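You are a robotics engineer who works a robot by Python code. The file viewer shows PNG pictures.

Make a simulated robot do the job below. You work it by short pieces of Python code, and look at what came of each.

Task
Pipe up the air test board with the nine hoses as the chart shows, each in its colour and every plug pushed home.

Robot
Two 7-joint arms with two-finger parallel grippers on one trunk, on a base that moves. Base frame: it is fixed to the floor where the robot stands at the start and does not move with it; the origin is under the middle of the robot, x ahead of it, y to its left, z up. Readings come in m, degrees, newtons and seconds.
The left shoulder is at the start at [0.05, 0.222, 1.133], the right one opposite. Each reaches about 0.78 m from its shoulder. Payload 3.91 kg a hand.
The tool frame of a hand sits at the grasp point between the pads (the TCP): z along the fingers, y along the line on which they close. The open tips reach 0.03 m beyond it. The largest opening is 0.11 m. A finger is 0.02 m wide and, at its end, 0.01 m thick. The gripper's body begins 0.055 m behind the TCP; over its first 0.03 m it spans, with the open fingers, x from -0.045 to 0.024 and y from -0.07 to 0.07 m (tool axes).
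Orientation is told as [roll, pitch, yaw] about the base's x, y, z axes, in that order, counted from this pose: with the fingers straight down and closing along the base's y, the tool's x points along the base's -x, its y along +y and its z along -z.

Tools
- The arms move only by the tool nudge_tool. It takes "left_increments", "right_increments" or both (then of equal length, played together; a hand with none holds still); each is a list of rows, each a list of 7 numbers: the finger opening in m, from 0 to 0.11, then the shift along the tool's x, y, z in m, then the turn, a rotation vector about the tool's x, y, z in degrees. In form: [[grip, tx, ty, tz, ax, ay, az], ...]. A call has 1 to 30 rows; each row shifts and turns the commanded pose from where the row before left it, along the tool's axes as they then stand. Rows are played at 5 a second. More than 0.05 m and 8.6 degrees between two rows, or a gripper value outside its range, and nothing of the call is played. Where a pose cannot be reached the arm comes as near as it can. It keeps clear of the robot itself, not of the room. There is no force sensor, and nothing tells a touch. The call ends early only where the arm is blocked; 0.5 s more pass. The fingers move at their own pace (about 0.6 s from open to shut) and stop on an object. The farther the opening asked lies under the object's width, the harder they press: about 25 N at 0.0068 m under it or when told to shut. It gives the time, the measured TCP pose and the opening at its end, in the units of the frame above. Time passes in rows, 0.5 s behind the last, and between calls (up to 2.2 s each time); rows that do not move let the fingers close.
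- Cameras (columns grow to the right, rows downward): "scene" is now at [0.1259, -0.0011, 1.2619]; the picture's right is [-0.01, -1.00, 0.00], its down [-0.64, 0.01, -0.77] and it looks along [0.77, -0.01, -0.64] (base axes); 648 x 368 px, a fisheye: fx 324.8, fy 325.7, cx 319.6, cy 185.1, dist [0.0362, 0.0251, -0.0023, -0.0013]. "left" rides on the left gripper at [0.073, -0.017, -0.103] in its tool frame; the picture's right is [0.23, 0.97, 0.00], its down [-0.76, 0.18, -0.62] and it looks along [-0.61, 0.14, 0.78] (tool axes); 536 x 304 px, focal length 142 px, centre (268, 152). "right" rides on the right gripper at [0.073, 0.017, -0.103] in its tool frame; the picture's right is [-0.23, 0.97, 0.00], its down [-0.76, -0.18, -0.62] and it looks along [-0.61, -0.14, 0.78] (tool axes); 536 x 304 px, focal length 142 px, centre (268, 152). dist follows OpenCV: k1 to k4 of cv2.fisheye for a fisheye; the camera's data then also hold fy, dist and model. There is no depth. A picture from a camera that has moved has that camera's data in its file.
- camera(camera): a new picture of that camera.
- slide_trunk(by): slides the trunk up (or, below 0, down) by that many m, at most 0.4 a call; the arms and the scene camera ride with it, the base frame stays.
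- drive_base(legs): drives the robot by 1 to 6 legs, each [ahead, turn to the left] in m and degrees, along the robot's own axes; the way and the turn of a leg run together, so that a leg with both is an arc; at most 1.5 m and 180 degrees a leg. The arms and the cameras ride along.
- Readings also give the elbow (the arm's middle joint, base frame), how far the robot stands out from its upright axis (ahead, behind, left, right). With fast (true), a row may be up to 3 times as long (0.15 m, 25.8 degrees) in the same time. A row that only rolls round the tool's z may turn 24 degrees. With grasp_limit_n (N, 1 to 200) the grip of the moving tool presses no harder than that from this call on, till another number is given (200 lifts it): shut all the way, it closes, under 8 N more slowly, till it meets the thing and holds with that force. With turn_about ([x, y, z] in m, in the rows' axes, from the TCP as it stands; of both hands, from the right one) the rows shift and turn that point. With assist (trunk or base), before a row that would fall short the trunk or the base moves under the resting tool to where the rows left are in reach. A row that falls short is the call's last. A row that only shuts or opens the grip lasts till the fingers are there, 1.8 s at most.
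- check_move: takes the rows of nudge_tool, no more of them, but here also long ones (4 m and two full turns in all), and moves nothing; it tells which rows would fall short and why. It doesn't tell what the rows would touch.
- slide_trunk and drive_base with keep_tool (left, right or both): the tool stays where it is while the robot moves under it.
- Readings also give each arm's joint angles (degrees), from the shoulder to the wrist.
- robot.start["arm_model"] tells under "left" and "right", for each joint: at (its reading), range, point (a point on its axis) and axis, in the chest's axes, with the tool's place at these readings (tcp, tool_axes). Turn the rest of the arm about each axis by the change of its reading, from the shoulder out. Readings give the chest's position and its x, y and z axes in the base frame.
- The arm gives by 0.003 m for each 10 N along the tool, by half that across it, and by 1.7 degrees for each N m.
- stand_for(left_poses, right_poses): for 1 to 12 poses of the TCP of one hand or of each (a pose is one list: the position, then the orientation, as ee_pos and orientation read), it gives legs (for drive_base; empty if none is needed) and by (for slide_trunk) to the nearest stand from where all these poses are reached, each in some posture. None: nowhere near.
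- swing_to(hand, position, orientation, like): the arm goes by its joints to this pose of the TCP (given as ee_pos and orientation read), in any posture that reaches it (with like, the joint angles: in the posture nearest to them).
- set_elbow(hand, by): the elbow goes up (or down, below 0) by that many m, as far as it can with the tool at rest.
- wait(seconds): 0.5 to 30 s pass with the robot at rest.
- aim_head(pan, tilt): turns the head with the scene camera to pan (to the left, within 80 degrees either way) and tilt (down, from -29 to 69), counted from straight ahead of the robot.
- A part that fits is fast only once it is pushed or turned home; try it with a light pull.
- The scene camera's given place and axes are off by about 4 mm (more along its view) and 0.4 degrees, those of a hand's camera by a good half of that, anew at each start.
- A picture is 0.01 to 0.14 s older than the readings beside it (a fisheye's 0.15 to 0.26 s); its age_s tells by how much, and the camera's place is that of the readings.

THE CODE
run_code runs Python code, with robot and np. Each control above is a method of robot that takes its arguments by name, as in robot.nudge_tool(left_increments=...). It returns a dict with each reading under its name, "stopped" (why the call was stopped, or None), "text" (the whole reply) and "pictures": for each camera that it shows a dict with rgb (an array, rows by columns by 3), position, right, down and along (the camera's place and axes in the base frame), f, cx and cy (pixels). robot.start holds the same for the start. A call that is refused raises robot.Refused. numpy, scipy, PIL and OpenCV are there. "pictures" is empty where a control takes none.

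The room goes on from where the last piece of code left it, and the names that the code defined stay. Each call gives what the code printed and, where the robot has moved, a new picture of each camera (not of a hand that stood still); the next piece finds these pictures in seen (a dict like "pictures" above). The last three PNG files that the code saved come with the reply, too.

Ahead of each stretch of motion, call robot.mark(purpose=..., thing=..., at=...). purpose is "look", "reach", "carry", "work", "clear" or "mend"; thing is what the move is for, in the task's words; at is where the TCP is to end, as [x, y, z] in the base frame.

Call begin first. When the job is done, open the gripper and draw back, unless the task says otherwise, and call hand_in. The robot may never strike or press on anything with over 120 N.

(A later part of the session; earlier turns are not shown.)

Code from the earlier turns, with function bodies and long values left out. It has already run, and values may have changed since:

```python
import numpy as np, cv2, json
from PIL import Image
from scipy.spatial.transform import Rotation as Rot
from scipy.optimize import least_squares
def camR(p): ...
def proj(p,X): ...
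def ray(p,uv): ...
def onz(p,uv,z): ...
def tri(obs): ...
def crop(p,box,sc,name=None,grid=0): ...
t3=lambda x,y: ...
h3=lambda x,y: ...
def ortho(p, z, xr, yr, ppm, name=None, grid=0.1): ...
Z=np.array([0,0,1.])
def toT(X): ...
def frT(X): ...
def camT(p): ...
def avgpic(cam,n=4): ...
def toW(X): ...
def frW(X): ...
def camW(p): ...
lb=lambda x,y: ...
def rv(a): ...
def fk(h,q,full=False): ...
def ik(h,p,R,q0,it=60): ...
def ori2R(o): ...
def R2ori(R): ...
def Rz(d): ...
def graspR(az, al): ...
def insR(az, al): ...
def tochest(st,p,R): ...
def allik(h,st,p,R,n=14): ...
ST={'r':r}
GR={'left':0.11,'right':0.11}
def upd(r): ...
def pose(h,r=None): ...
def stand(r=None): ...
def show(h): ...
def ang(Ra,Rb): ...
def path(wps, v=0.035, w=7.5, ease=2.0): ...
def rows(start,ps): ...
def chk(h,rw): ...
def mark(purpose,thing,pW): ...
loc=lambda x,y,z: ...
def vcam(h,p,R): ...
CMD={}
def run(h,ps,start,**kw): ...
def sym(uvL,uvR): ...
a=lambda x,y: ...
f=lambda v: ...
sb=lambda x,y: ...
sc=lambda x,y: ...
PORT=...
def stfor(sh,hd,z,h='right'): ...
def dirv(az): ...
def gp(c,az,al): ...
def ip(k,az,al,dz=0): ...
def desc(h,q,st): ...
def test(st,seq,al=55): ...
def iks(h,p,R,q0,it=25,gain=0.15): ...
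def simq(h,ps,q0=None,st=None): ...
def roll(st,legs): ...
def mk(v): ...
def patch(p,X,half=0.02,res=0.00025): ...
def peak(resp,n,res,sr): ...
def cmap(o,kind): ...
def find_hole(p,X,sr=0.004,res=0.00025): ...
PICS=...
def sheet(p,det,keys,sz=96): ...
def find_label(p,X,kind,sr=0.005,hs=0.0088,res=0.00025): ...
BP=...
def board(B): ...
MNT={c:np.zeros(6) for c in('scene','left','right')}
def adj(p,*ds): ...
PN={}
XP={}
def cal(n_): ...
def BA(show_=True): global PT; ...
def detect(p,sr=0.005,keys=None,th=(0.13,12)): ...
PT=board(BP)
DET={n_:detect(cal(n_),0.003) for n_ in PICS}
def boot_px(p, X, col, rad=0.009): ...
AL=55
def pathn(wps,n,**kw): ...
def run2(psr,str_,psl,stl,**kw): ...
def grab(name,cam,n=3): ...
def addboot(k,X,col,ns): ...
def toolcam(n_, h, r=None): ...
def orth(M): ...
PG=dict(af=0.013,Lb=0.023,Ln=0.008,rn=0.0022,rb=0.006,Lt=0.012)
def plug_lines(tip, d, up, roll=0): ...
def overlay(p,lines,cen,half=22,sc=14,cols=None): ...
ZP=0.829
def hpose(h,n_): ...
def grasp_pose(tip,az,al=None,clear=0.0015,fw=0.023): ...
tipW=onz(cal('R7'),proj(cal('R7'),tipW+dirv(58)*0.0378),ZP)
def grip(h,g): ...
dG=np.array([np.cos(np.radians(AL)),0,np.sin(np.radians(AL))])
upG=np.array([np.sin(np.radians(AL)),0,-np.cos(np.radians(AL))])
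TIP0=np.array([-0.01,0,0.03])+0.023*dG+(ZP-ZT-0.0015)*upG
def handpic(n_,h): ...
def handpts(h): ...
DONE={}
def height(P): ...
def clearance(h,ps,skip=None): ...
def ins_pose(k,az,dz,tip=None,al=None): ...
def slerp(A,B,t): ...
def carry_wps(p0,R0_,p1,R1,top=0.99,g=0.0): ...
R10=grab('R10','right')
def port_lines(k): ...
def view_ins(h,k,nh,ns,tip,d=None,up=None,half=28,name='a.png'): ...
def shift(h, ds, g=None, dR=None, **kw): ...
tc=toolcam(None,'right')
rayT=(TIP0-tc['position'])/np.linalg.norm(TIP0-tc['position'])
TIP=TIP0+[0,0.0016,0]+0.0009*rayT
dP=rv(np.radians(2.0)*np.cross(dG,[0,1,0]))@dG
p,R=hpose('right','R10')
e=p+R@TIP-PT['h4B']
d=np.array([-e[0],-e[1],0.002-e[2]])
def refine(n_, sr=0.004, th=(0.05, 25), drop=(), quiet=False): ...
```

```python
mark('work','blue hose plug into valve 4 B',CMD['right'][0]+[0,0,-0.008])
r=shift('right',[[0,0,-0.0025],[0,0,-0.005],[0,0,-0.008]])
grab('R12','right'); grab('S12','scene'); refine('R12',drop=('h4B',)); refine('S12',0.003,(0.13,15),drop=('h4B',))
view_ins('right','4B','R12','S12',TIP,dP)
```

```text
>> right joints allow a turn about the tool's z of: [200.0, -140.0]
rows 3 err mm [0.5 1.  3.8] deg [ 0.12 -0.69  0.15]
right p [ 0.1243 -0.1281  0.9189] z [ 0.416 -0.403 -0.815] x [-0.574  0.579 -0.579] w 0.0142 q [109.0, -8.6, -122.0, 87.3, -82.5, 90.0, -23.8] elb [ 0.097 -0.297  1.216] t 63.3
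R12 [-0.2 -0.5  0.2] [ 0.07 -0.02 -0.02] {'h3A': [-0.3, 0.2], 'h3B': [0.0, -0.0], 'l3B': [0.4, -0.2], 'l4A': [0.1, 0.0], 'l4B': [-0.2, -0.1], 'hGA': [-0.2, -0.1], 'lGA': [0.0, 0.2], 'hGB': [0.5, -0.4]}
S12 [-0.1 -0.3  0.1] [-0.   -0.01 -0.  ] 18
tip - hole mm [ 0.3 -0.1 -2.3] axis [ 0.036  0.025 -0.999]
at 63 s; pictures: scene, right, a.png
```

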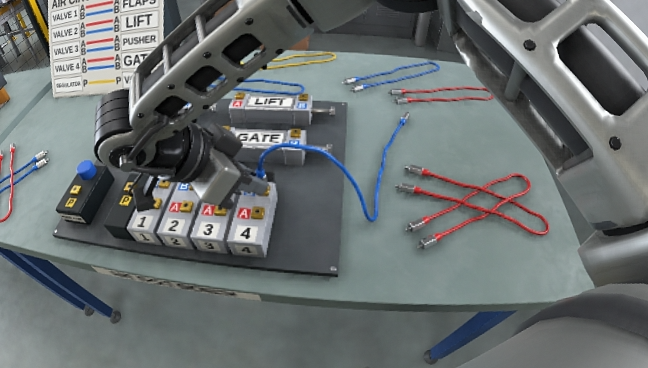

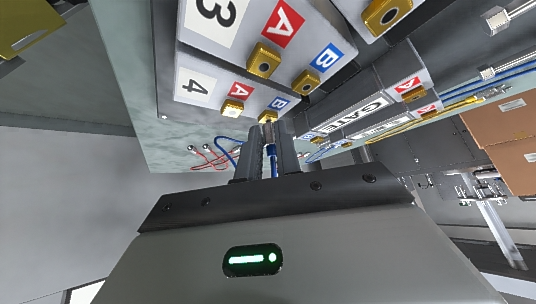

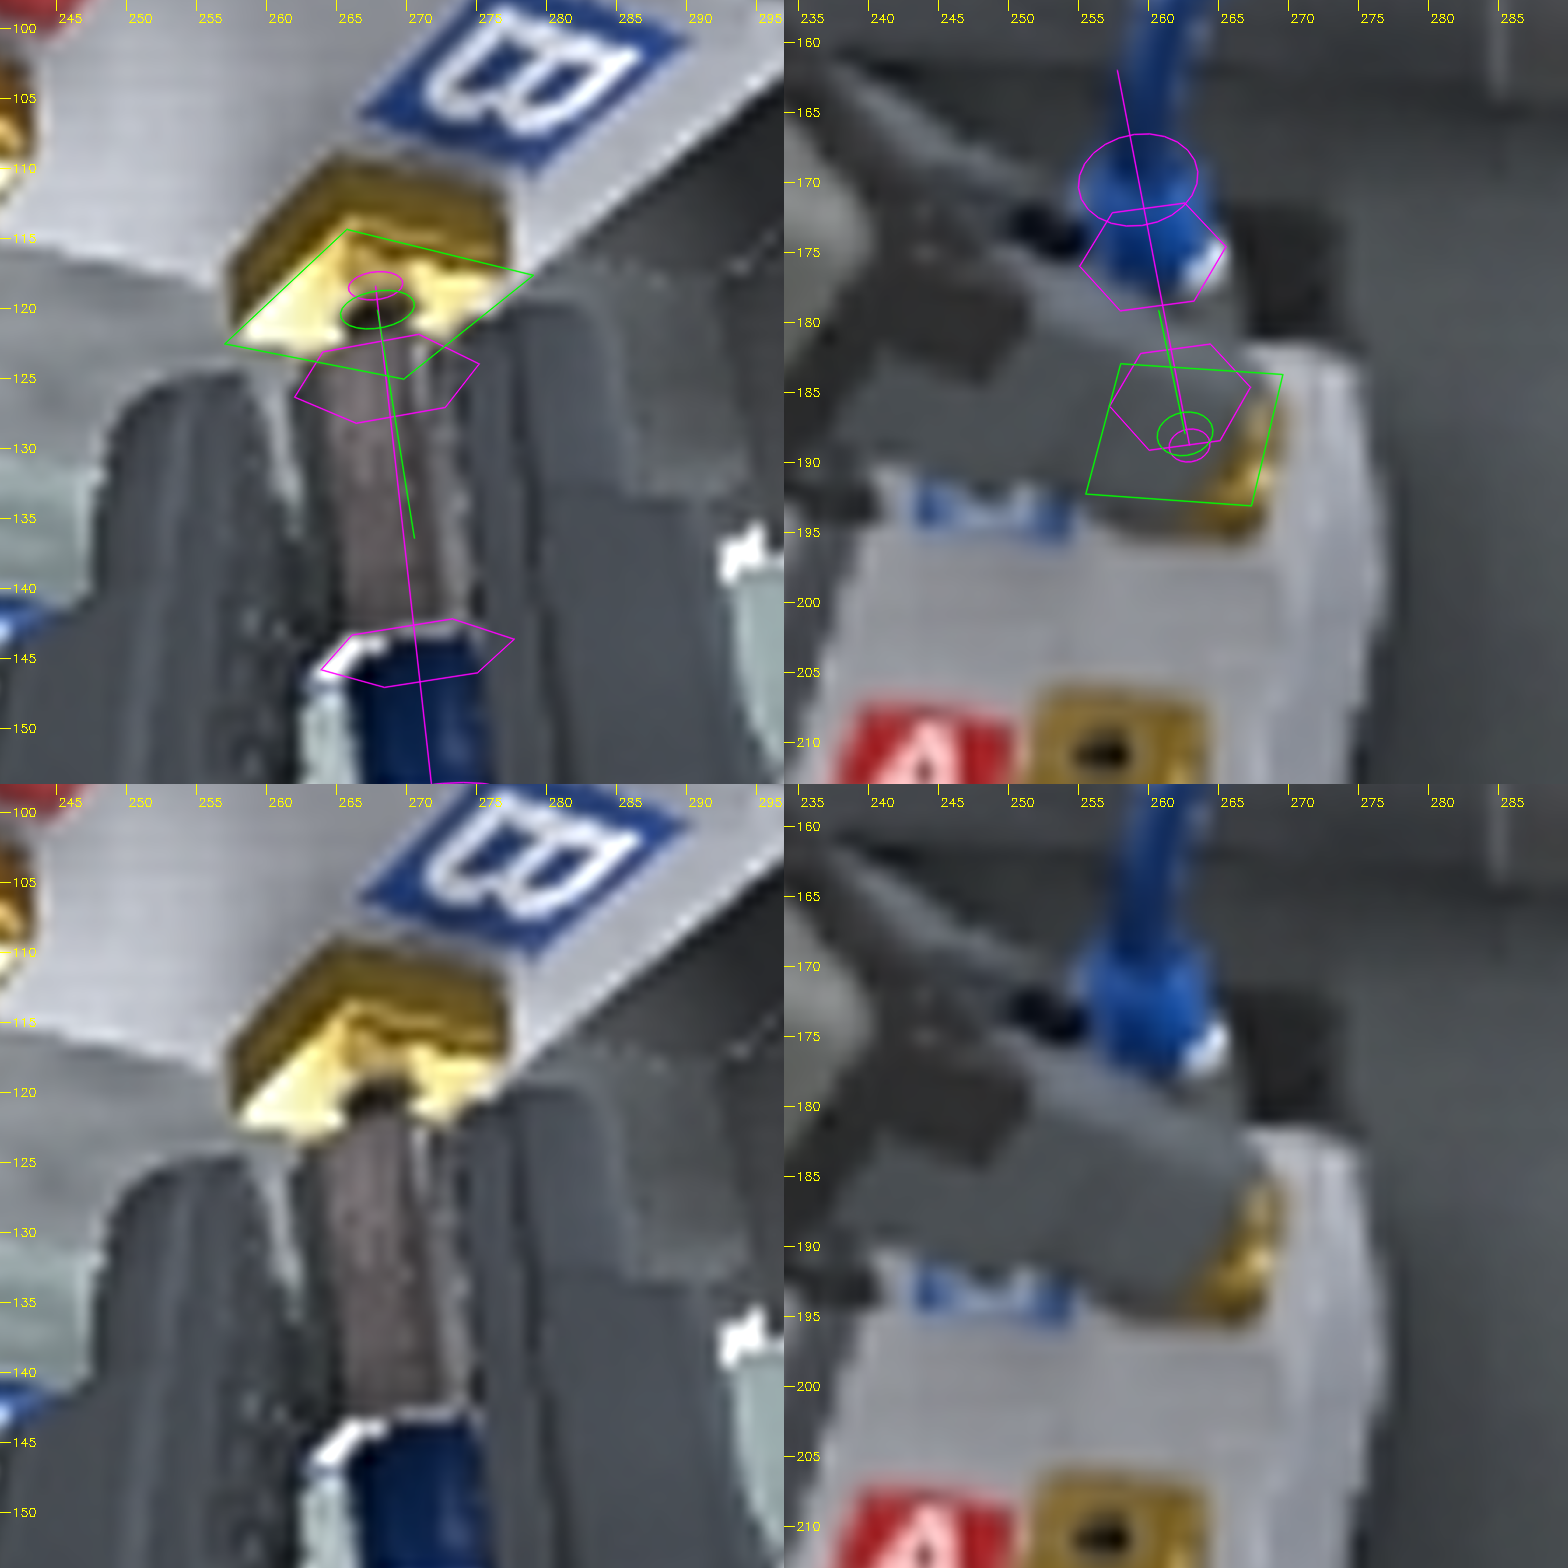

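```python
mark('work','blue hose plug into valve 4 B',CMD['right'][0]+[0,0,-0.003])
r=shift('right',[[0,0,-0.0017],[0,0,-0.0034],[0,0,-0.005]])
grab('R13','right'); grab('S13','scene'); refine('R13',drop=('h4B',)); refine('S13',0.003,(0.13,15),drop=('h4B',))
view_ins('right','4B','R13','S13',TIP,dP)
```

```text
>> right joints allow a turn about the tool's z of: [200.0, -140.0]
rows 3 err mm [0.5 0.6 4.8] deg [-0.15 -0.84 -0.  ]
right p [ 0.1243 -0.1285  0.9149] z [ 0.418 -0.408 -0.812] x [-0.571  0.578 -0.584] w 0.0142 q [108.4, -9.1, -122.5, 86.6, -82.8, 90.0, -23.7] elb [ 0.098 -0.294  1.215] t 64.3
R13 [0.1 0.5 0.3] [0.   0.08 0.01] {'h2B': [-0.1, 0.2], 'h3A': [-0.4, 0.0], 'h3B': [0.1, -0.1], 'l3B': [0.2, -0.1], 'l4A': [0.0, -0.0], 'l4B': [-0.0, 0.0], 'hGA': [0.3, -0.4], 'lGA': [-0.0, 0.2], 'hGB': [0.4, -0.2], 'hLA': [-0.0, -0.0], 'lLA': [0.0, -0.0], 'hLB': [-0.7, 0.3]}
S13 [-0.1 -0.1 -0.2] [ 0.03 -0.01 -0.  ] 16
tip - hole mm [ 0.6  0.2 -6.8] axis [ 0.04   0.021 -0.999]
at 64 s; pictures: scene, right, a.png
```

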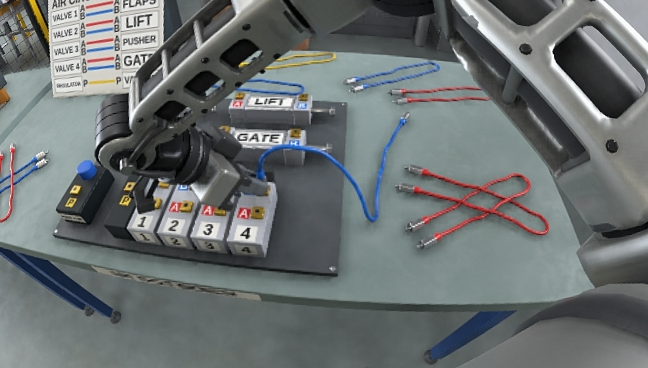

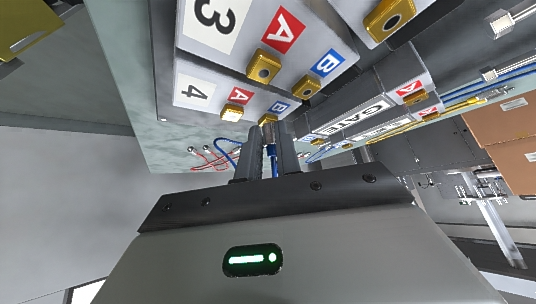

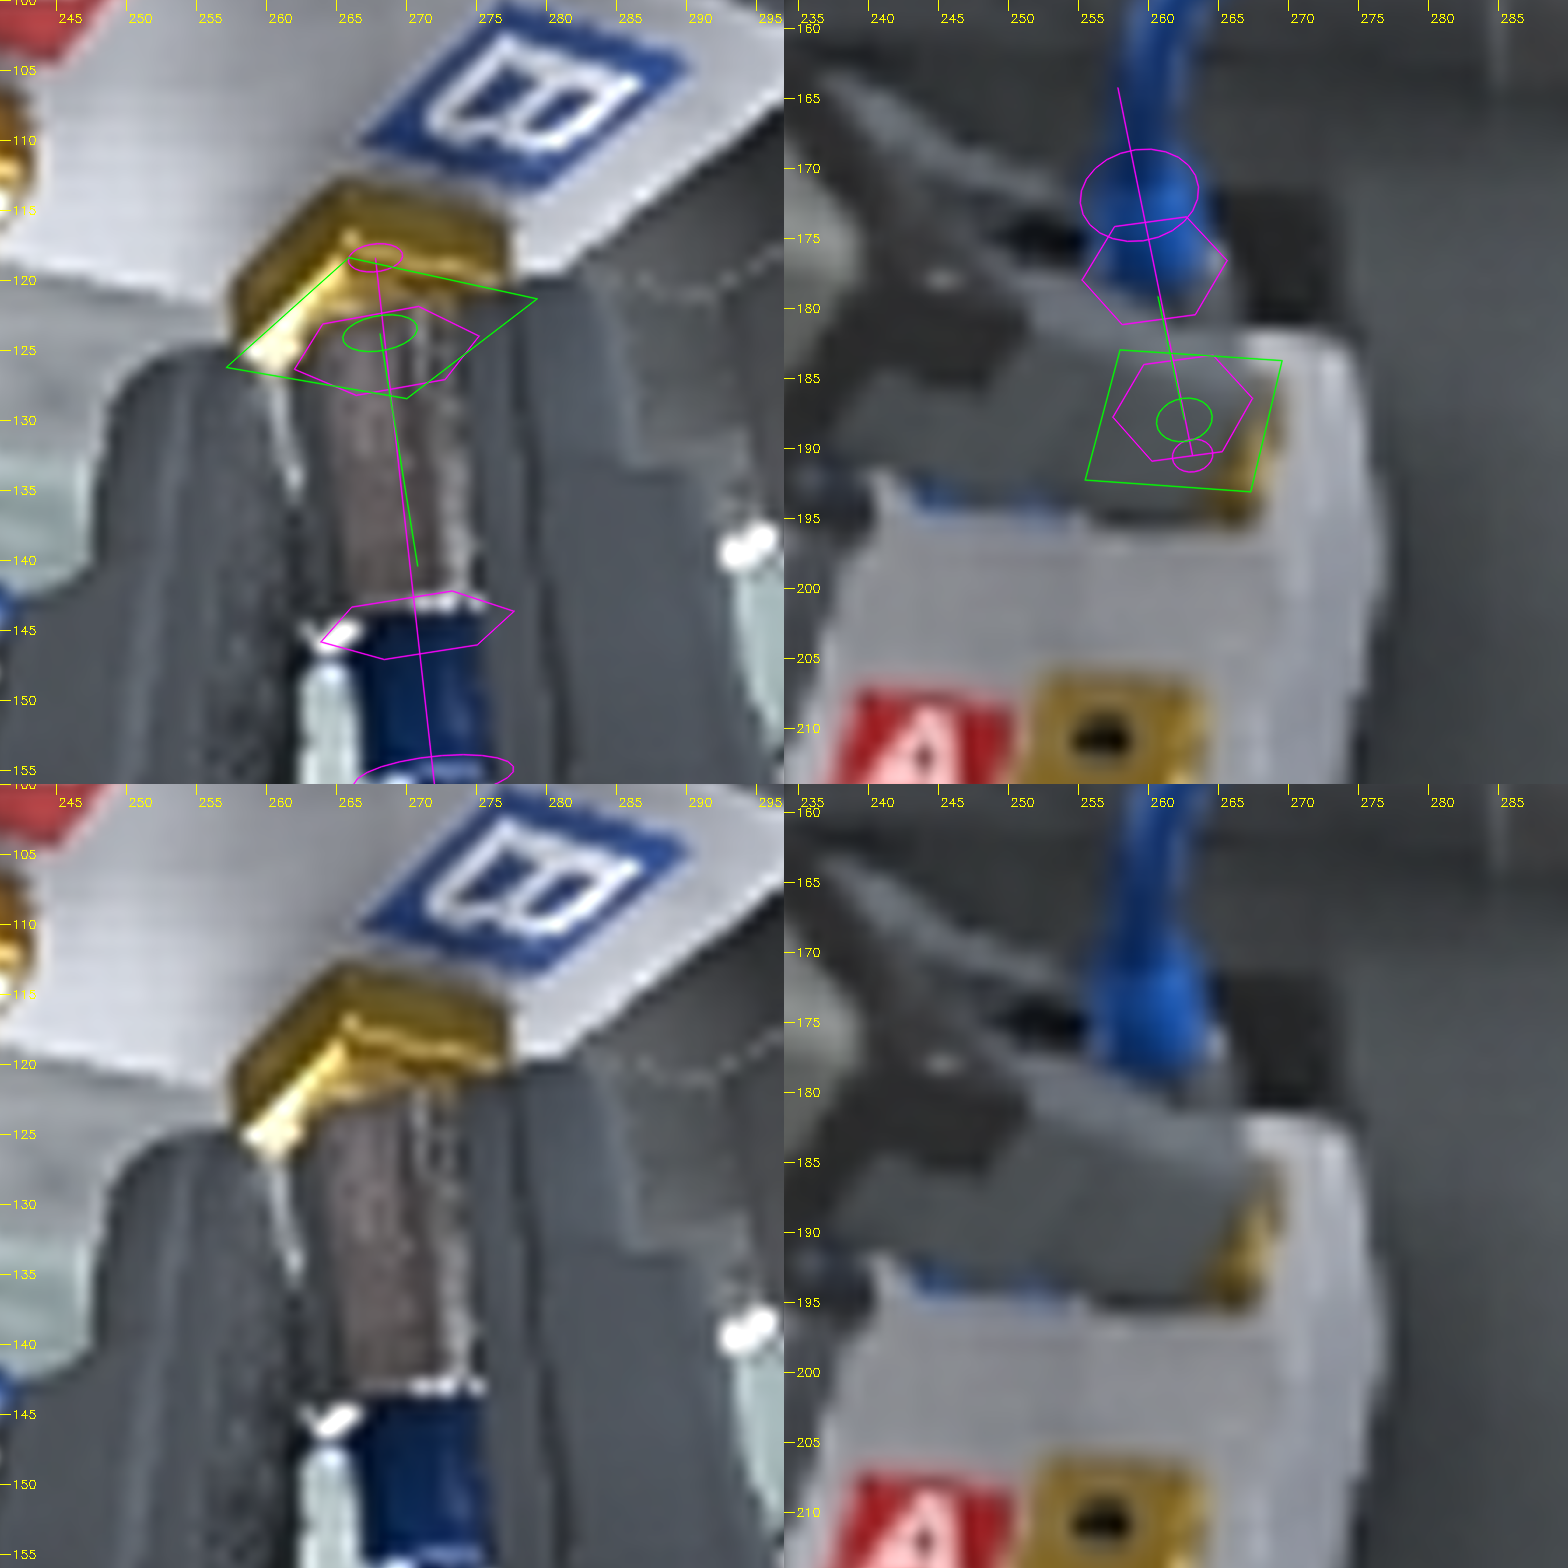

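```python
mark('work','blue hose plug into valve 4 B',CMD['right'][0]+[0,0,0])
r=shift('right',[[0,0,-0.0017],[0,0,-0.0034],[0,0,-0.005]])
grab('R14','right'); grab('S14','scene'); refine('R14',drop=('h4B',)); refine('S14',0.003,(0.13,15),drop=('h4B',))
view_ins('right','4B','R14','S14',TIP,dP)
```

```text
>> right joints allow a turn about the tool's z of: [200.0, -140.0]
rows 3 err mm [0.6 0.2 6.7] deg [-0.19 -1.22  0.07]
right p [ 0.1244 -0.1289  0.9118] z [ 0.423 -0.408 -0.809] x [-0.568  0.577 -0.588] w 0.0142 q [108.1, -9.3, -122.7, 86.3, -83.0, 90.0, -23.6] elb [ 0.096 -0.293  1.211] t 65.0
R14 [-0.1  0.5  0.2] [ 0.09  0.03 -0.03] {'h2B': [-0.0, 0.2], 'h3A': [-0.6, 0.2], 'l3A': [0.2, -0.2], 'h3B': [-0.2, 0.0], 'l3B': [0.2, 0.0], 'l4A': [0.0, -0.0], 'l4B': [-0.3, -0.0], 'hGA': [0.4, -0.2], 'lGA': [-0.0, 0.2], 'hGB': [0.3, -0.2], 'hLA': [-0.1, -0.2], 'lLA': [-0.2, 0.1], 'hLB': [0.6, -0.3]}
S14 [-0.2 -0.   0.1] [ 0.03 -0.01 -0.02] 16
tip - hole mm [ 0.9  0.4 -8.5] axis [ 0.043  0.021 -0.999]
at 65 s; pictures: scene, a.png
```

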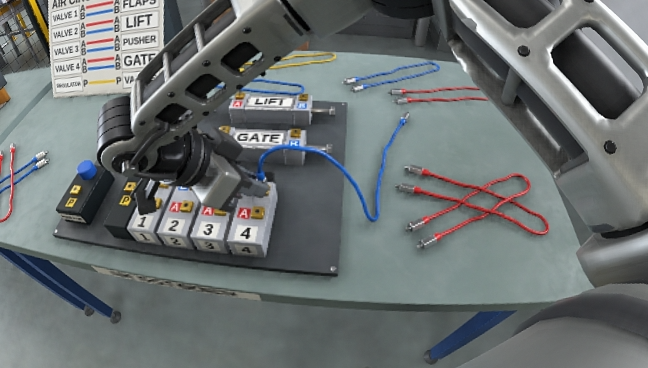

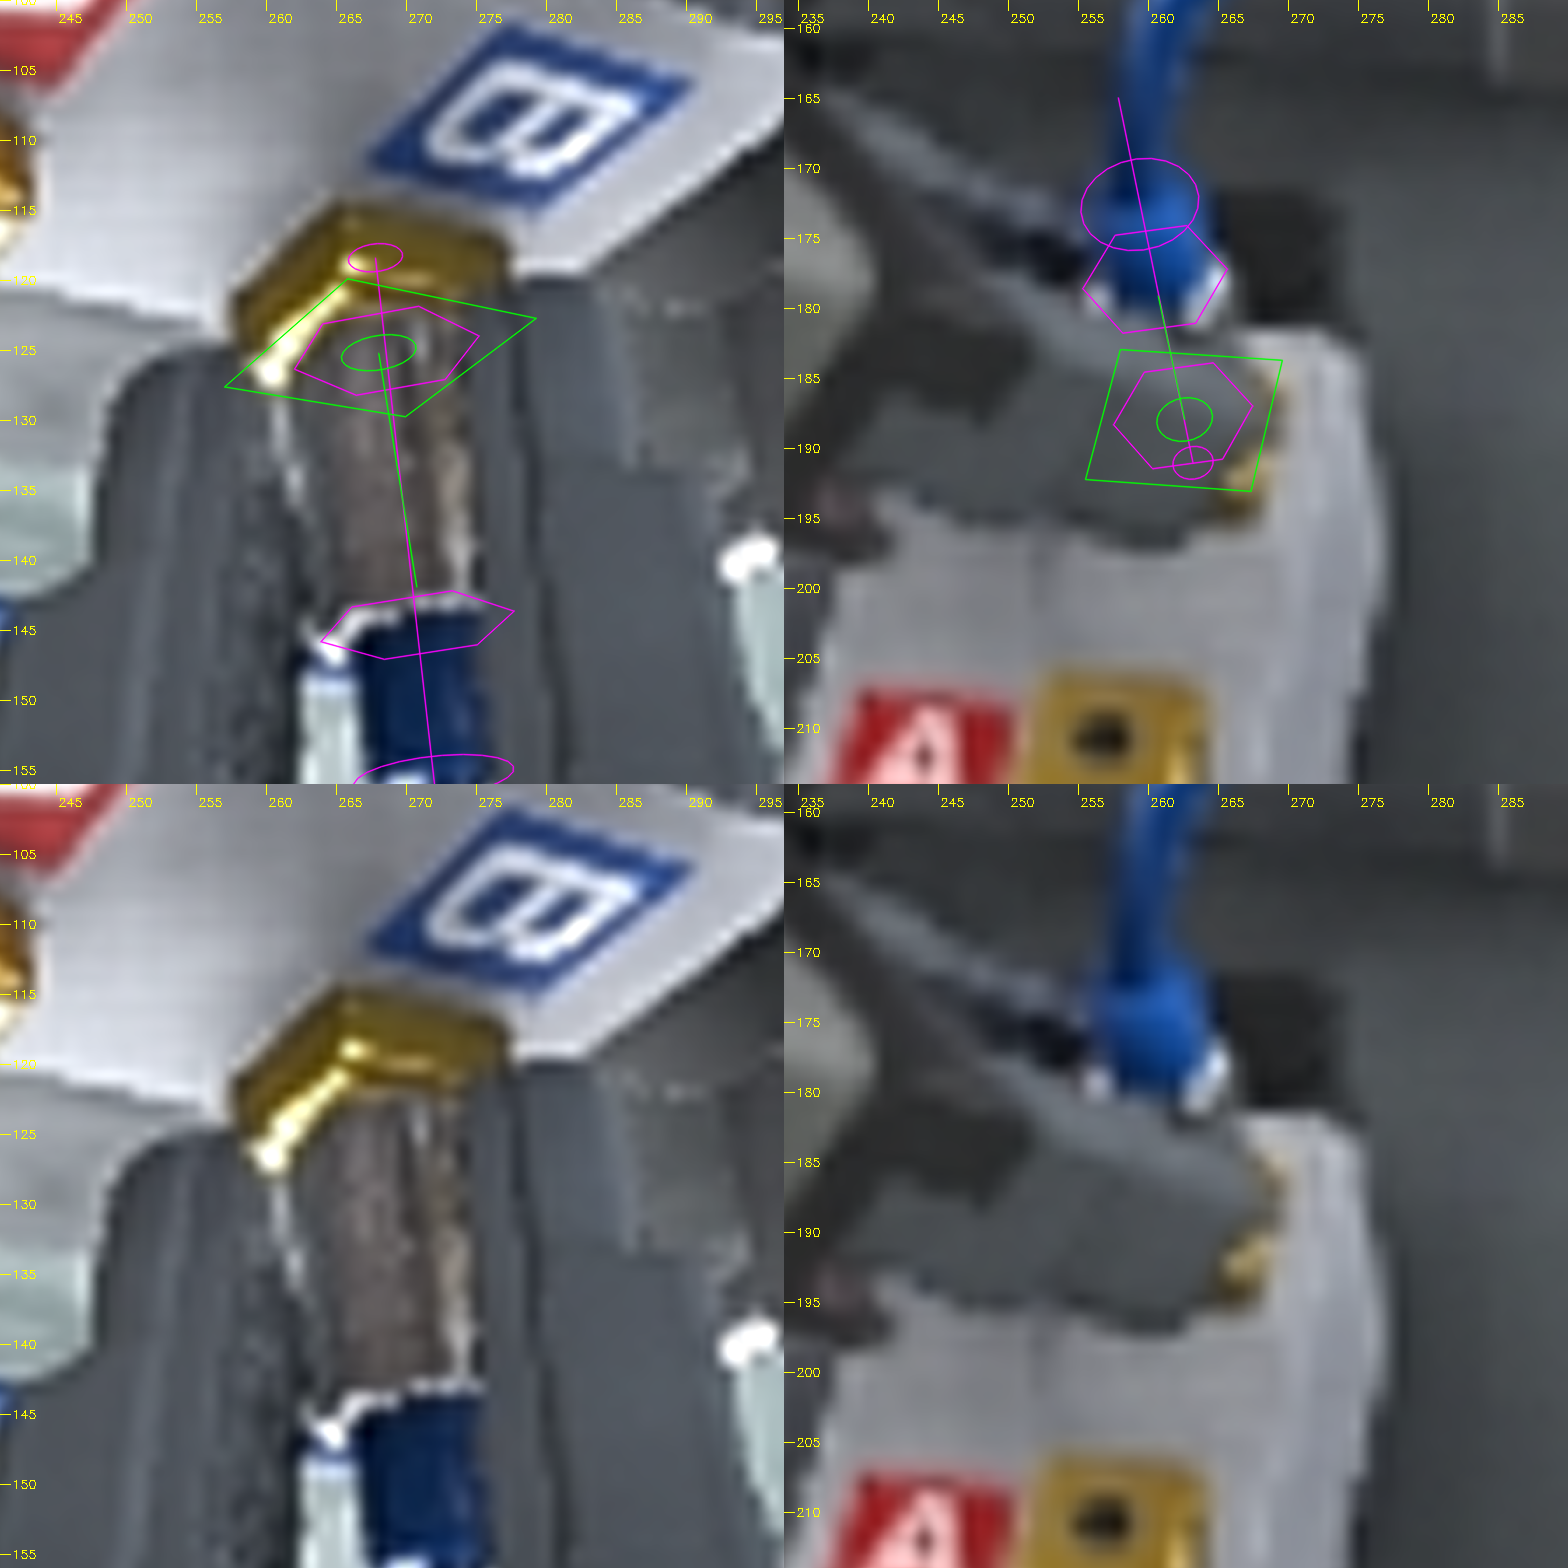

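```python
CNT=[20]
def look(h,k=None,scene=True,quiet=True):
    CNT[0]+=1; a='%s%d'%(h[0].upper(),CNT[0]); b='S%d'%CNT[0]
    grab(a,h,2); refine(a,drop=('h'+k,) if k else (),quiet=quiet)
    if scene: grab(b,'scene',2); refine(b,0.003,(0.13,15),drop=('h'+k,) if k else (),quiet=quiet)
    return a,b
def depth(h,k,n_,tip):
    p,R=hpose(h,n_); e=(p+R@tip-PT['h'+k])*1e3; print('tip-hole',e.round(1),'lag',((p-CMD[h][0])*1e3).round(1)); return e
r=shift('right',[[0,0,-0.001],[0,0,-0.002]]); a,b=look('right','4B'); depth('right','4B',a,TIP)
mark('work','light pull on the blue plug in valve 4 B',CMD['right'][0]+[0,0,0.01])
r=shift('right',[[0,0,0.004],[0,0,0.008],[0,0,0.0105],[0,0,0.0125]]); a,b=look('right','4B'); depth('right','4B',a,TIP)
view_ins('right','4B',a,b,TIP,dP)
```

```text
>> right joints allow a turn about the tool's z of: [200.0, -140.0]
rows 2 err mm [-1.   1.9  7.3] deg [-0.35 -1.49  0.13]
right p [ 0.1228 -0.1272  0.9104] z [ 0.428 -0.41  -0.806] x [-0.565  0.574 -0.592] w 0.0142 q [107.8, -9.6, -122.9, 86.1, -83.2, 90.0, -23.4] elb [ 0.096 -0.291  1.212] t 65.7
tip-hole [  1.2   0.5 -10.4] lag [1.4 0.1 8.2]
>> right joints allow a turn about the tool's z of: [200.0, -140.0]
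rows 4 err mm [ 0.4 -0.7 -3.7] deg [ 0.69 -0.12  0.45]
right p [ 0.1242 -0.1298  0.9119] z [ 0.41  -0.392 -0.823] x [-0.583  0.582 -0.568] w 0.0143 q [109.3, -8.7, -123.0, 87.6, -81.9, 88.2, -23.9] elb [ 0.098 -0.295  1.219] t 67.0
tip-hole [ 0.1  0.6 -9.9] lag [ 1.2 -0.6 -3.2]
tip - hole mm [ 0.1  0.6 -9.9] axis [ 0.025  0.035 -0.999]
at 67 s; pictures: scene, a.png
```

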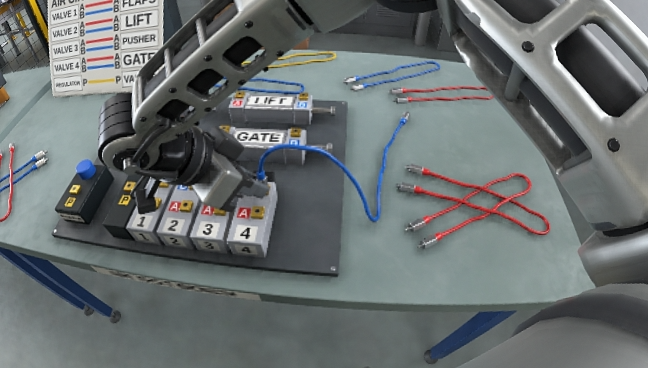

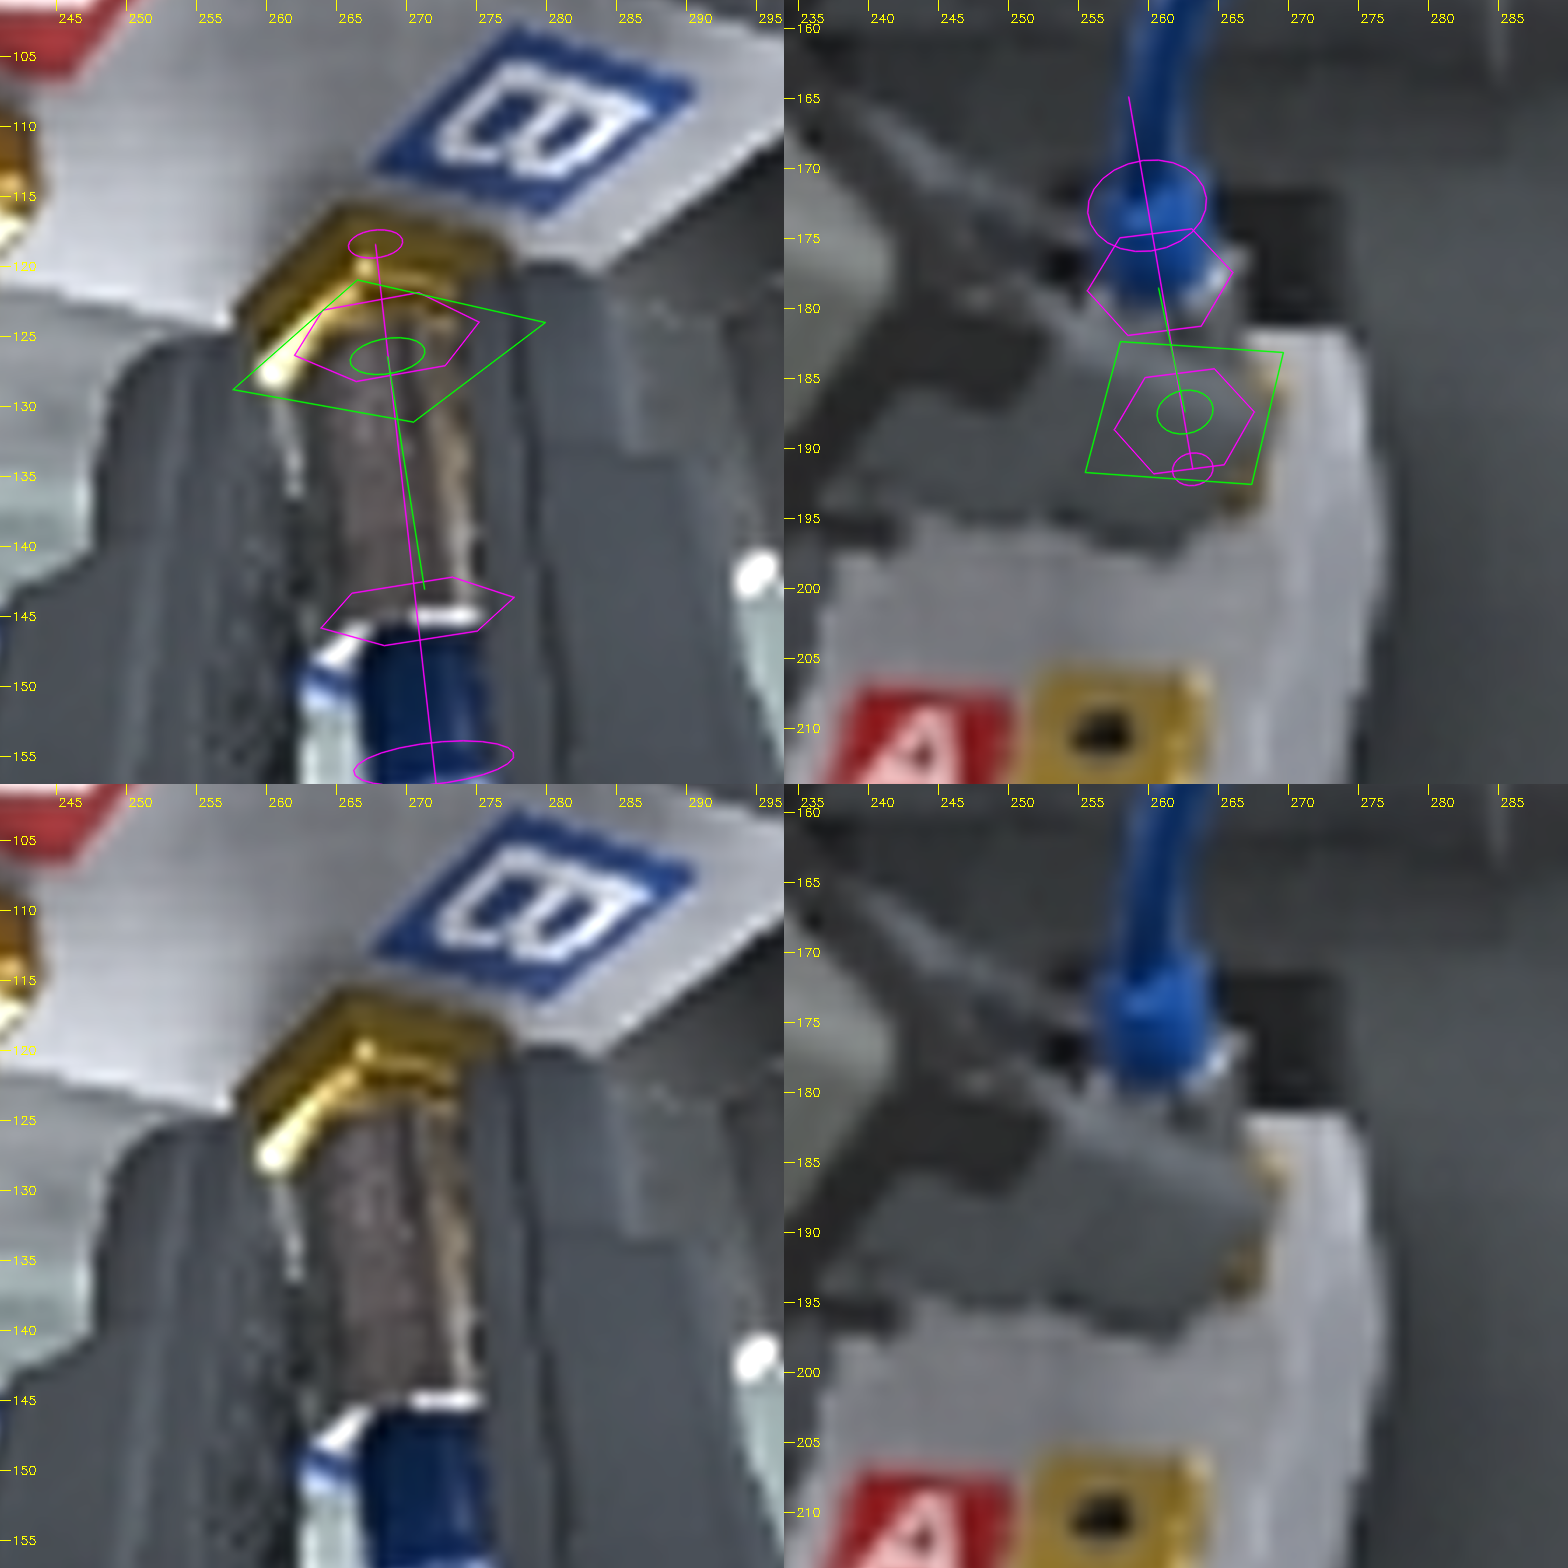

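```python
from scipy.optimize import minimize
def rays(p,uv):
    u,v=uv[...,0].ravel(),uv[...,1].ravel()
    if p.get('model')=='fisheye':
        x=(u-p['cx'])/p['f']; y=(v-p['cy'])/p['fy']; td=np.hypot(x,y)+1e-9; th=td.copy(); k=p['dist']
        for i in range(15): th=td/(1+k[0]*th**2+k[1]*th**4+k[2]*th**6+k[3]*th**8)
        d=np.stack([x/td*np.sin(th),y/td*np.sin(th),np.cos(th)],1)
    else: d=np.stack([(u-p['cx'])/p['f'],(v-p['cy'])/p['f'],np.ones_like(u)],1)
    return d@camR(p).T
def prism(n,ap,a0,a1,roll=0):
    t=np.radians(np.arange(n)*360/n+90+roll); N=np.r_[np.c_[np.zeros(n),np.cos(t),np.sin(t)],[[1,0,0],[-1,0,0]]]; return N,np.r_[[ap]*n,-a0,a1]
def hit(o,D,N,c):
    den=D@N.T; num=c-N@o
    with np.errstate(divide='ignore',invalid='ignore'): t=num/den
    ti=np.where(den<0,t,-np.inf); to=np.where(den>0,t,np.inf); f=ti.argmax(1); t0=ti.max(1); ok=(t0<to.min(1))&(t0>0)
    return np.where(ok,t0,np.inf),f
def plug_labels(o,D,roll=0):
    a0=PG['Ln']; a1=a0+PG['Lb']; a2=a1+PG['Lt']
    parts=[(prism(6,PG['af']/2,a0,a1,roll),np.arange(8)+1),(prism(8,0.0024,0.0004,a0),np.array([9,10,10,10,10,11,11,11,9,9])),
           (prism(10,0.006,a1,a2),np.array([12,12,13,13,13,13,14,14,14,12,12,15])),(prism(6,0.003,a2,a2+0.012),np.full(8,16))]
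    T=np.full(len(D),np.inf); Lb=np.zeros(len(D),int)
    for (N,c),lab in parts:
        t,f=hit(o,D,N,c); m=t<T; T[m]=t[m]; Lb[m]=lab[f[m]]
    return Lb,T
def fit_plug(p,tip,az,z=None,fing=None,free=(1,1,1),roll=0,ss=3,pitch=0):
    # fits the tip's x, y and the azimuth of a plug that lies on the table; fing=(p,R,w) masks the fingers
    z=ZP if z is None else z; tip=np.array([tip[0],tip[1],z]); d=dirv(az); s_=np.cross(Z,d)
    cs=proj(p,np.array([tip+a*d+b*s_+c*Z for a in(0.008,-0.054) for b in(-0.014,0.014) for c in(-0.006,0.007)])); x0,y0=np.floor(cs.min(0)).astype(int).clip(0); x1,y1=np.ceil(cs.max(0)).astype(int)
    img=p['rgb'][y0:y1,x0:x1].astype(float); H,W_=img.shape[:2]
    uu,vv=np.meshgrid(x0+(np.arange(W_*ss)+.5)/ss-.5,y0+(np.arange(H*ss)+.5)/ss-.5); D=rays(p,np.stack([uu,vv],-1)); o=np.array(p['position'])
    m=np.zeros((H,W_),np.uint8); cv2.fillConvexPoly(m,cv2.convexHull((cs-[x0,y0]).round().astype(np.int32)),1); m=m>0
    if fing is not None:
        fp,fR,w=fing; oo=fR.T@(o-fp); DD=D@fR; Tf=np.full(len(D),np.inf)
        for sg in(1,-1):
            N=np.array([[1,0,0],[-1,0,0],[0,sg,0],[0,-sg,0],[0,0,1],[0,0,-1.]]); Tf=np.minimum(Tf,hit(oo,DD,N,np.array([0.011,0.011,w/2+0.02,-(w/2-0.0003),0.031,0.06]))[0])
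        m&=cv2.resize(np.isfinite(Tf).reshape(H*ss,W_*ss).astype(np.float32),(W_,H),interpolation=cv2.INTER_AREA)<0.2
    gx,gy=np.meshgrid(np.linspace(-1,1,W_),np.linspace(-1,1,H)); Y=img[m]; Y=np.c_[Y.mean(1)*0.6,(Y[:,0]-Y[:,1]),(Y[:,2]-Y[:,1])]
    def un(x): a=az+x[2]*3; return tip-0.028*d+x[0]*1e-3*d+x[1]*1e-3*s_+0.028*dirv(a),a
    def cost(x):
        t,a=un(x); dd=dirv(a); Rp=np.array([dd,np.cross(Z,dd),Z]).T; Lb,_=plug_labels(Rp.T@(o-t),D@Rp,roll); Lb=Lb.reshape(H*ss,W_*ss); A=[]
        for l in np.unique(Lb): A.append(cv2.GaussianBlur(cv2.resize((Lb==l).astype(np.float32),(W_,H),interpolation=cv2.INTER_AREA),(0,0),0.5))
        bg=A[0]; A+=[bg*gx,bg*gy,bg*cv2.GaussianBlur(1-bg,(0,0),3)]; A=np.stack([a_[m] for a_ in A],1)
        e=A@np.linalg.solve(A.T@A+0.01*np.eye(A.shape[1]),A.T@Y)-Y; return np.mean(np.sqrt((e**2).sum(1)+25))
    best=min(([a,b,c] for a in(-3,0,3) for b in(-3,0,3) for c in(-2,0,2)),key=cost) if fing is None or fing[2]>0.02 else [0,0,0]
    s=minimize(cost,best,method='Nelder-Mead',options=dict(initial_simplex=np.r_[[best],best+np.eye(3)*1.2],xatol=0.08,fatol=0.005,maxfev=110))
    t,a=un(s.x); return t,a,round(s.fun,2)
def guess(p,boot,tip):
    B=onz(p,boot,ZP); T=onz(p,tip,ZP); az=np.degrees(np.arctan2(*(T-B)[1::-1])); return B+0.0378*dirv(az),az
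import time; t0=time.time()
print(fit_plug(cal('R8'),tipW,58),fit_plug(cal('R7'),tipW,58,fing=(*hpose('right','R7'),0.0286)),fit_plug(cal('R9'),tipW,58,fing=(*hpose('right','R9'),0.0142)),time.time()-t0)
S_=cal(b); tp,az=guess(S_,(402.5,123),(408,114.5)); print(tp,az); tp,az,c=fit_plug(S_,tp,az); print(tp,az,c)
Image.fromarray(np.hstack([overlay(S_,plug_lines(tp,dirv(az),Z),tp-0.03*dirv(az),20,12),ortho(S_,ZP,(0.1,0.5),(-0.5,-0.1),1200,None,0.05)[:480]])).save('a.png')
```

```text
(array([ 0.3693, -0.4295,  0.829 ]), np.float64(58.25933470061014), np.float64(9.91)) (array([ 0.3688, -0.4295,  0.829 ]), np.float64(58.5525745612856), np.float64(8.08)) (array([ 0.3722, -0.4296,  0.829 ]), np.float64(57.33685932730872), np.float64(7.81)) 5.4796528816223145
[ 0.4087 -0.3973  0.829 ] -26.31015114167982
[ 0.4128 -0.395   0.829 ] -24.767372881648956 10.02
at 67 s; pictures: a.png
```

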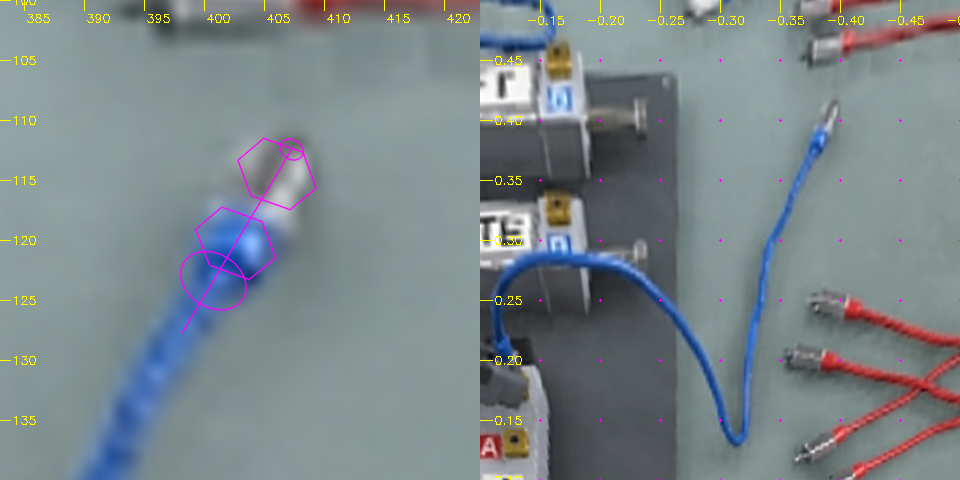

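```python
def Q(psi,tilt):
    q=Rot.from_euler('z',psi,degrees=True).as_quat(); a=np.radians(psi)/2; qz=np.array([0,0,np.sin(a),np.cos(a)]); b=np.radians(-tilt)/2; qy=np.array([0,np.sin(b),0,np.cos(b)])
    mul=lambda u,v: np.r_[u[3]*v[:3]+v[3]*u[:3]+np.cross(u[:3],v[:3]),u[3]*v[3]-u[:3]@v[:3]]
    return mul(mul(qz,qy),np.array([1.,0,0,0]))
assert ang(Rot.from_quat(Q(33,55)).as_matrix(),graspR(33,55))<1e-4 and ang(Rot.from_quat(Q(135,-35)).as_matrix(),insR(-45,55))<1e-4
PSI={'right':(135,-35),'left':(20,20)}   # unwrapped turn and lean of each hand
def qslerp(Ra,a,Rb,b):
    qa=Rot.from_matrix(Ra).as_quat(); qa*=np.sign(qa@Q(*a)); qb=Rot.from_matrix(Rb).as_quat(); qb*=np.sign(qb@Q(*b)); om=np.arccos(np.clip(qa@qb,-1,1))+1e-9
    return lambda t: Rot.from_quat((np.sin((1-t)*om)*qa+np.sin(t*om)*qb)/np.sin(om)).as_matrix()
def release(h,k,g=0.026,back=0.035,up=0.03):
    p,R=CMD[h]; e=p-back*R[:,2]+[0,0,up]; mark('clear','plug in port '+NAME[k],e)
    ps=[(p,R,g)]+[(p+(e-p)*t,R,g) for t in(0.12,0.4,0.75,1.0)]; DONE[k]=True
    return run(h,ps,(p,R))
NAME={k:({'1':'valve 1','2':'valve 2','3':'valve 3','4':'valve 4','P':'PUSHER','G':'GATE','F':'FLAPS','L':'LIFT','R':'regulator','V':'valves'}[k[0]]+' '+k[1]) for k in PORT}
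def go(h,wps,purpose,thing,v=0.03,w=8.0,ease=2.5,dry=False,minclear=(3,12)):
    ps=path(wps,v=v,w=w,ease=ease); cl=clearance(h,ps); print('rows',len(ps),'clear',cl.min(1),cl.argmin(1))
    o=simq(h,ps); print('sim end',o[-1][0].round(0),'max err',round(max(e for _,e in o),4))
    chunks=[ps] if len(ps)<=30 else [ps[:len(ps)//2],ps[len(ps)//2:]]
    t=robot.check_move(**{h+'_increments':rows(wps[0],ps if len(ps)<=30 else ps[::-2][::-1])})['text']
    if dry or 'every row is in reach' not in t or cl[0].min()<minclear[0] or cl[1].min()<minclear[1]: print('NOT RUN:',t); return False
    mark(purpose,thing,wps[-1][0]); st_=wps[0]
    for c in chunks: run(h,c,st_); st_=c[-1]
    return True
def pre_pose(tip,az,al=None):
    gP,gR=grasp_pose(tip,az,al); return gP-0.03*gR[:,2]+[0,0,0.02],gR
def reach(h,tip,az,thing,top=1.03,al=None,mids=None,**kw):
    p0,R0_=CMD[h]; p1,R1=pre_pose(tip,az,al); b=(az,al or AL); f=qslerp(R0_,PSI[h],R1,b); g=0.026
    L=lambda t,z: np.r_[(p0+(p1-p0)*t)[:2],z]
    mids=mids or [(L(0.25,top-0.005),0.27),(L(0.72,top-0.02),0.72)]
    wps=[(p0,R0_,GR[h])]+[(np.array(m,float),f(t),g) for m,t in mids]+[(p1,R1,g)]
    ok=go(h,wps,'reach',thing,**kw)
    if ok: PSI[h]=b
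    return ok
release('right','4B'); a,b=look('right','4B')
crop(cal(a),(228,80,308,160),7,'a.png',10)
TP,AZ=tp,az
reach('right',TP,AZ,'blue hose, second plug',top=1.05)
```

```text
>> right joints allow a turn about the tool's z of: [190.0, -140.0]
rows 5 err mm [-1.8 -0.   3.1] deg [ 0.12 -0.12  0.46]
right p [ 0.1079 -0.1149  0.9774] z [ 0.411 -0.401 -0.819] x [-0.583  0.576 -0.574] w 0.0261 q [115.5, -9.3, -116.5, 86.5, -76.5, 94.9, -26.5] elb [ 0.081 -0.297  1.248] t 68.6
rows 24 clear [39 45] [23 22]
sim end [  82.   46. -106.  100. -152.   90.  114.] max err 0.0001
>> right joints allow a turn about the tool's z of: [70.0, -310.0]
rows 24 err mm [ 1.1  2.5 -0.9] deg [ 0.12 -0.28  0.25]
right p [ 0.3536 -0.3646  0.8857] z [ 0.748 -0.339 -0.571] x [ 0.518 -0.24   0.821] w 0.0261 q [97.9, 40.0, -128.2, 100.1, -142.6, 82.3, 126.1] elb [ 0.153 -0.534  1.154] t 73.9
at 74 s; pictures: scene, right, a.png
```

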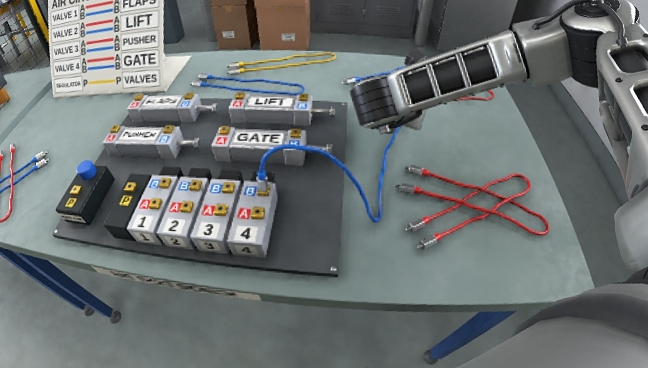

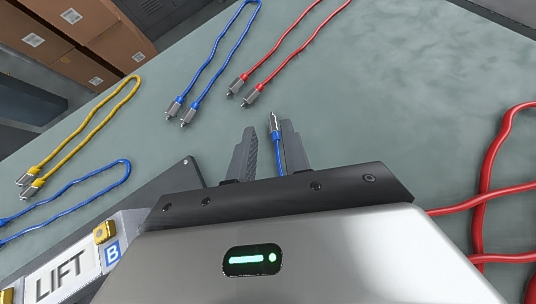

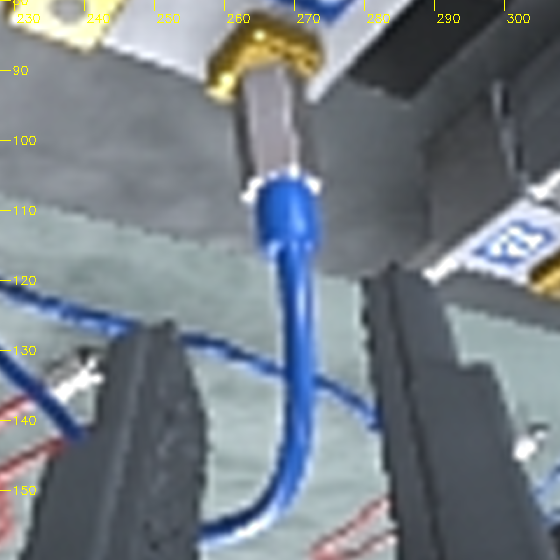

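```python
def fused(h,n_):
    # the hand's pose from picture, reading and joints
    pc,Rc=hpose(h,n_); pr,Rr_=pose(h); r=ST['r']; p,R=fk(h,r[h+'_joint angles']); C=np.array(r['chest axes']).T; pj=toW(C@p+r['chest position'])
    wgt=2.5 if len(DET.get(n_,{}))>=4 else 1
    return (wgt*pc+pr+pj)/(wgt+2),slerp(Rc,Rr_,0.3),np.round(np.array([pc-pr,pj-pr])*1e3,1)
def aim(h,tip,az,name='a.png',roll=0):
    a,_=look(h,scene=False); p,R,dd=fused(h,a); print('spread',dd.tolist())
    tc=toolcam(None,h); c=dict(cal(a)); c['position']=p+R@tc['position']; c['right'],c['down'],c['along']=(R@camR(tc)).T
    t,az2,co=fit_plug(c,tip,az,fing=(p,R,ST['r'][h+'_gripper_width']),roll=roll); print('plug',t,round(az2,1),co,'moved',((t-[tip[0],tip[1],ZP])*1e3).round(1),round(az2-az,1))
    Image.fromarray(overlay(c,plug_lines(t,dirv(az2),Z,roll),t-0.025*dirv(az2),24,11)).save(name); CMD[h]=(p,R); return t,az2
TP,AZ=aim('right',TP,AZ)
```

```text
spread [[-0.3, -2.0, 0.5], [0.8, -0.9, 1.7]]
plug [ 0.415  -0.4009  0.829 ] -28.3 13.76 moved [ 2.2 -5.9  0. ] -3.6
at 74 s; pictures: a.png
```

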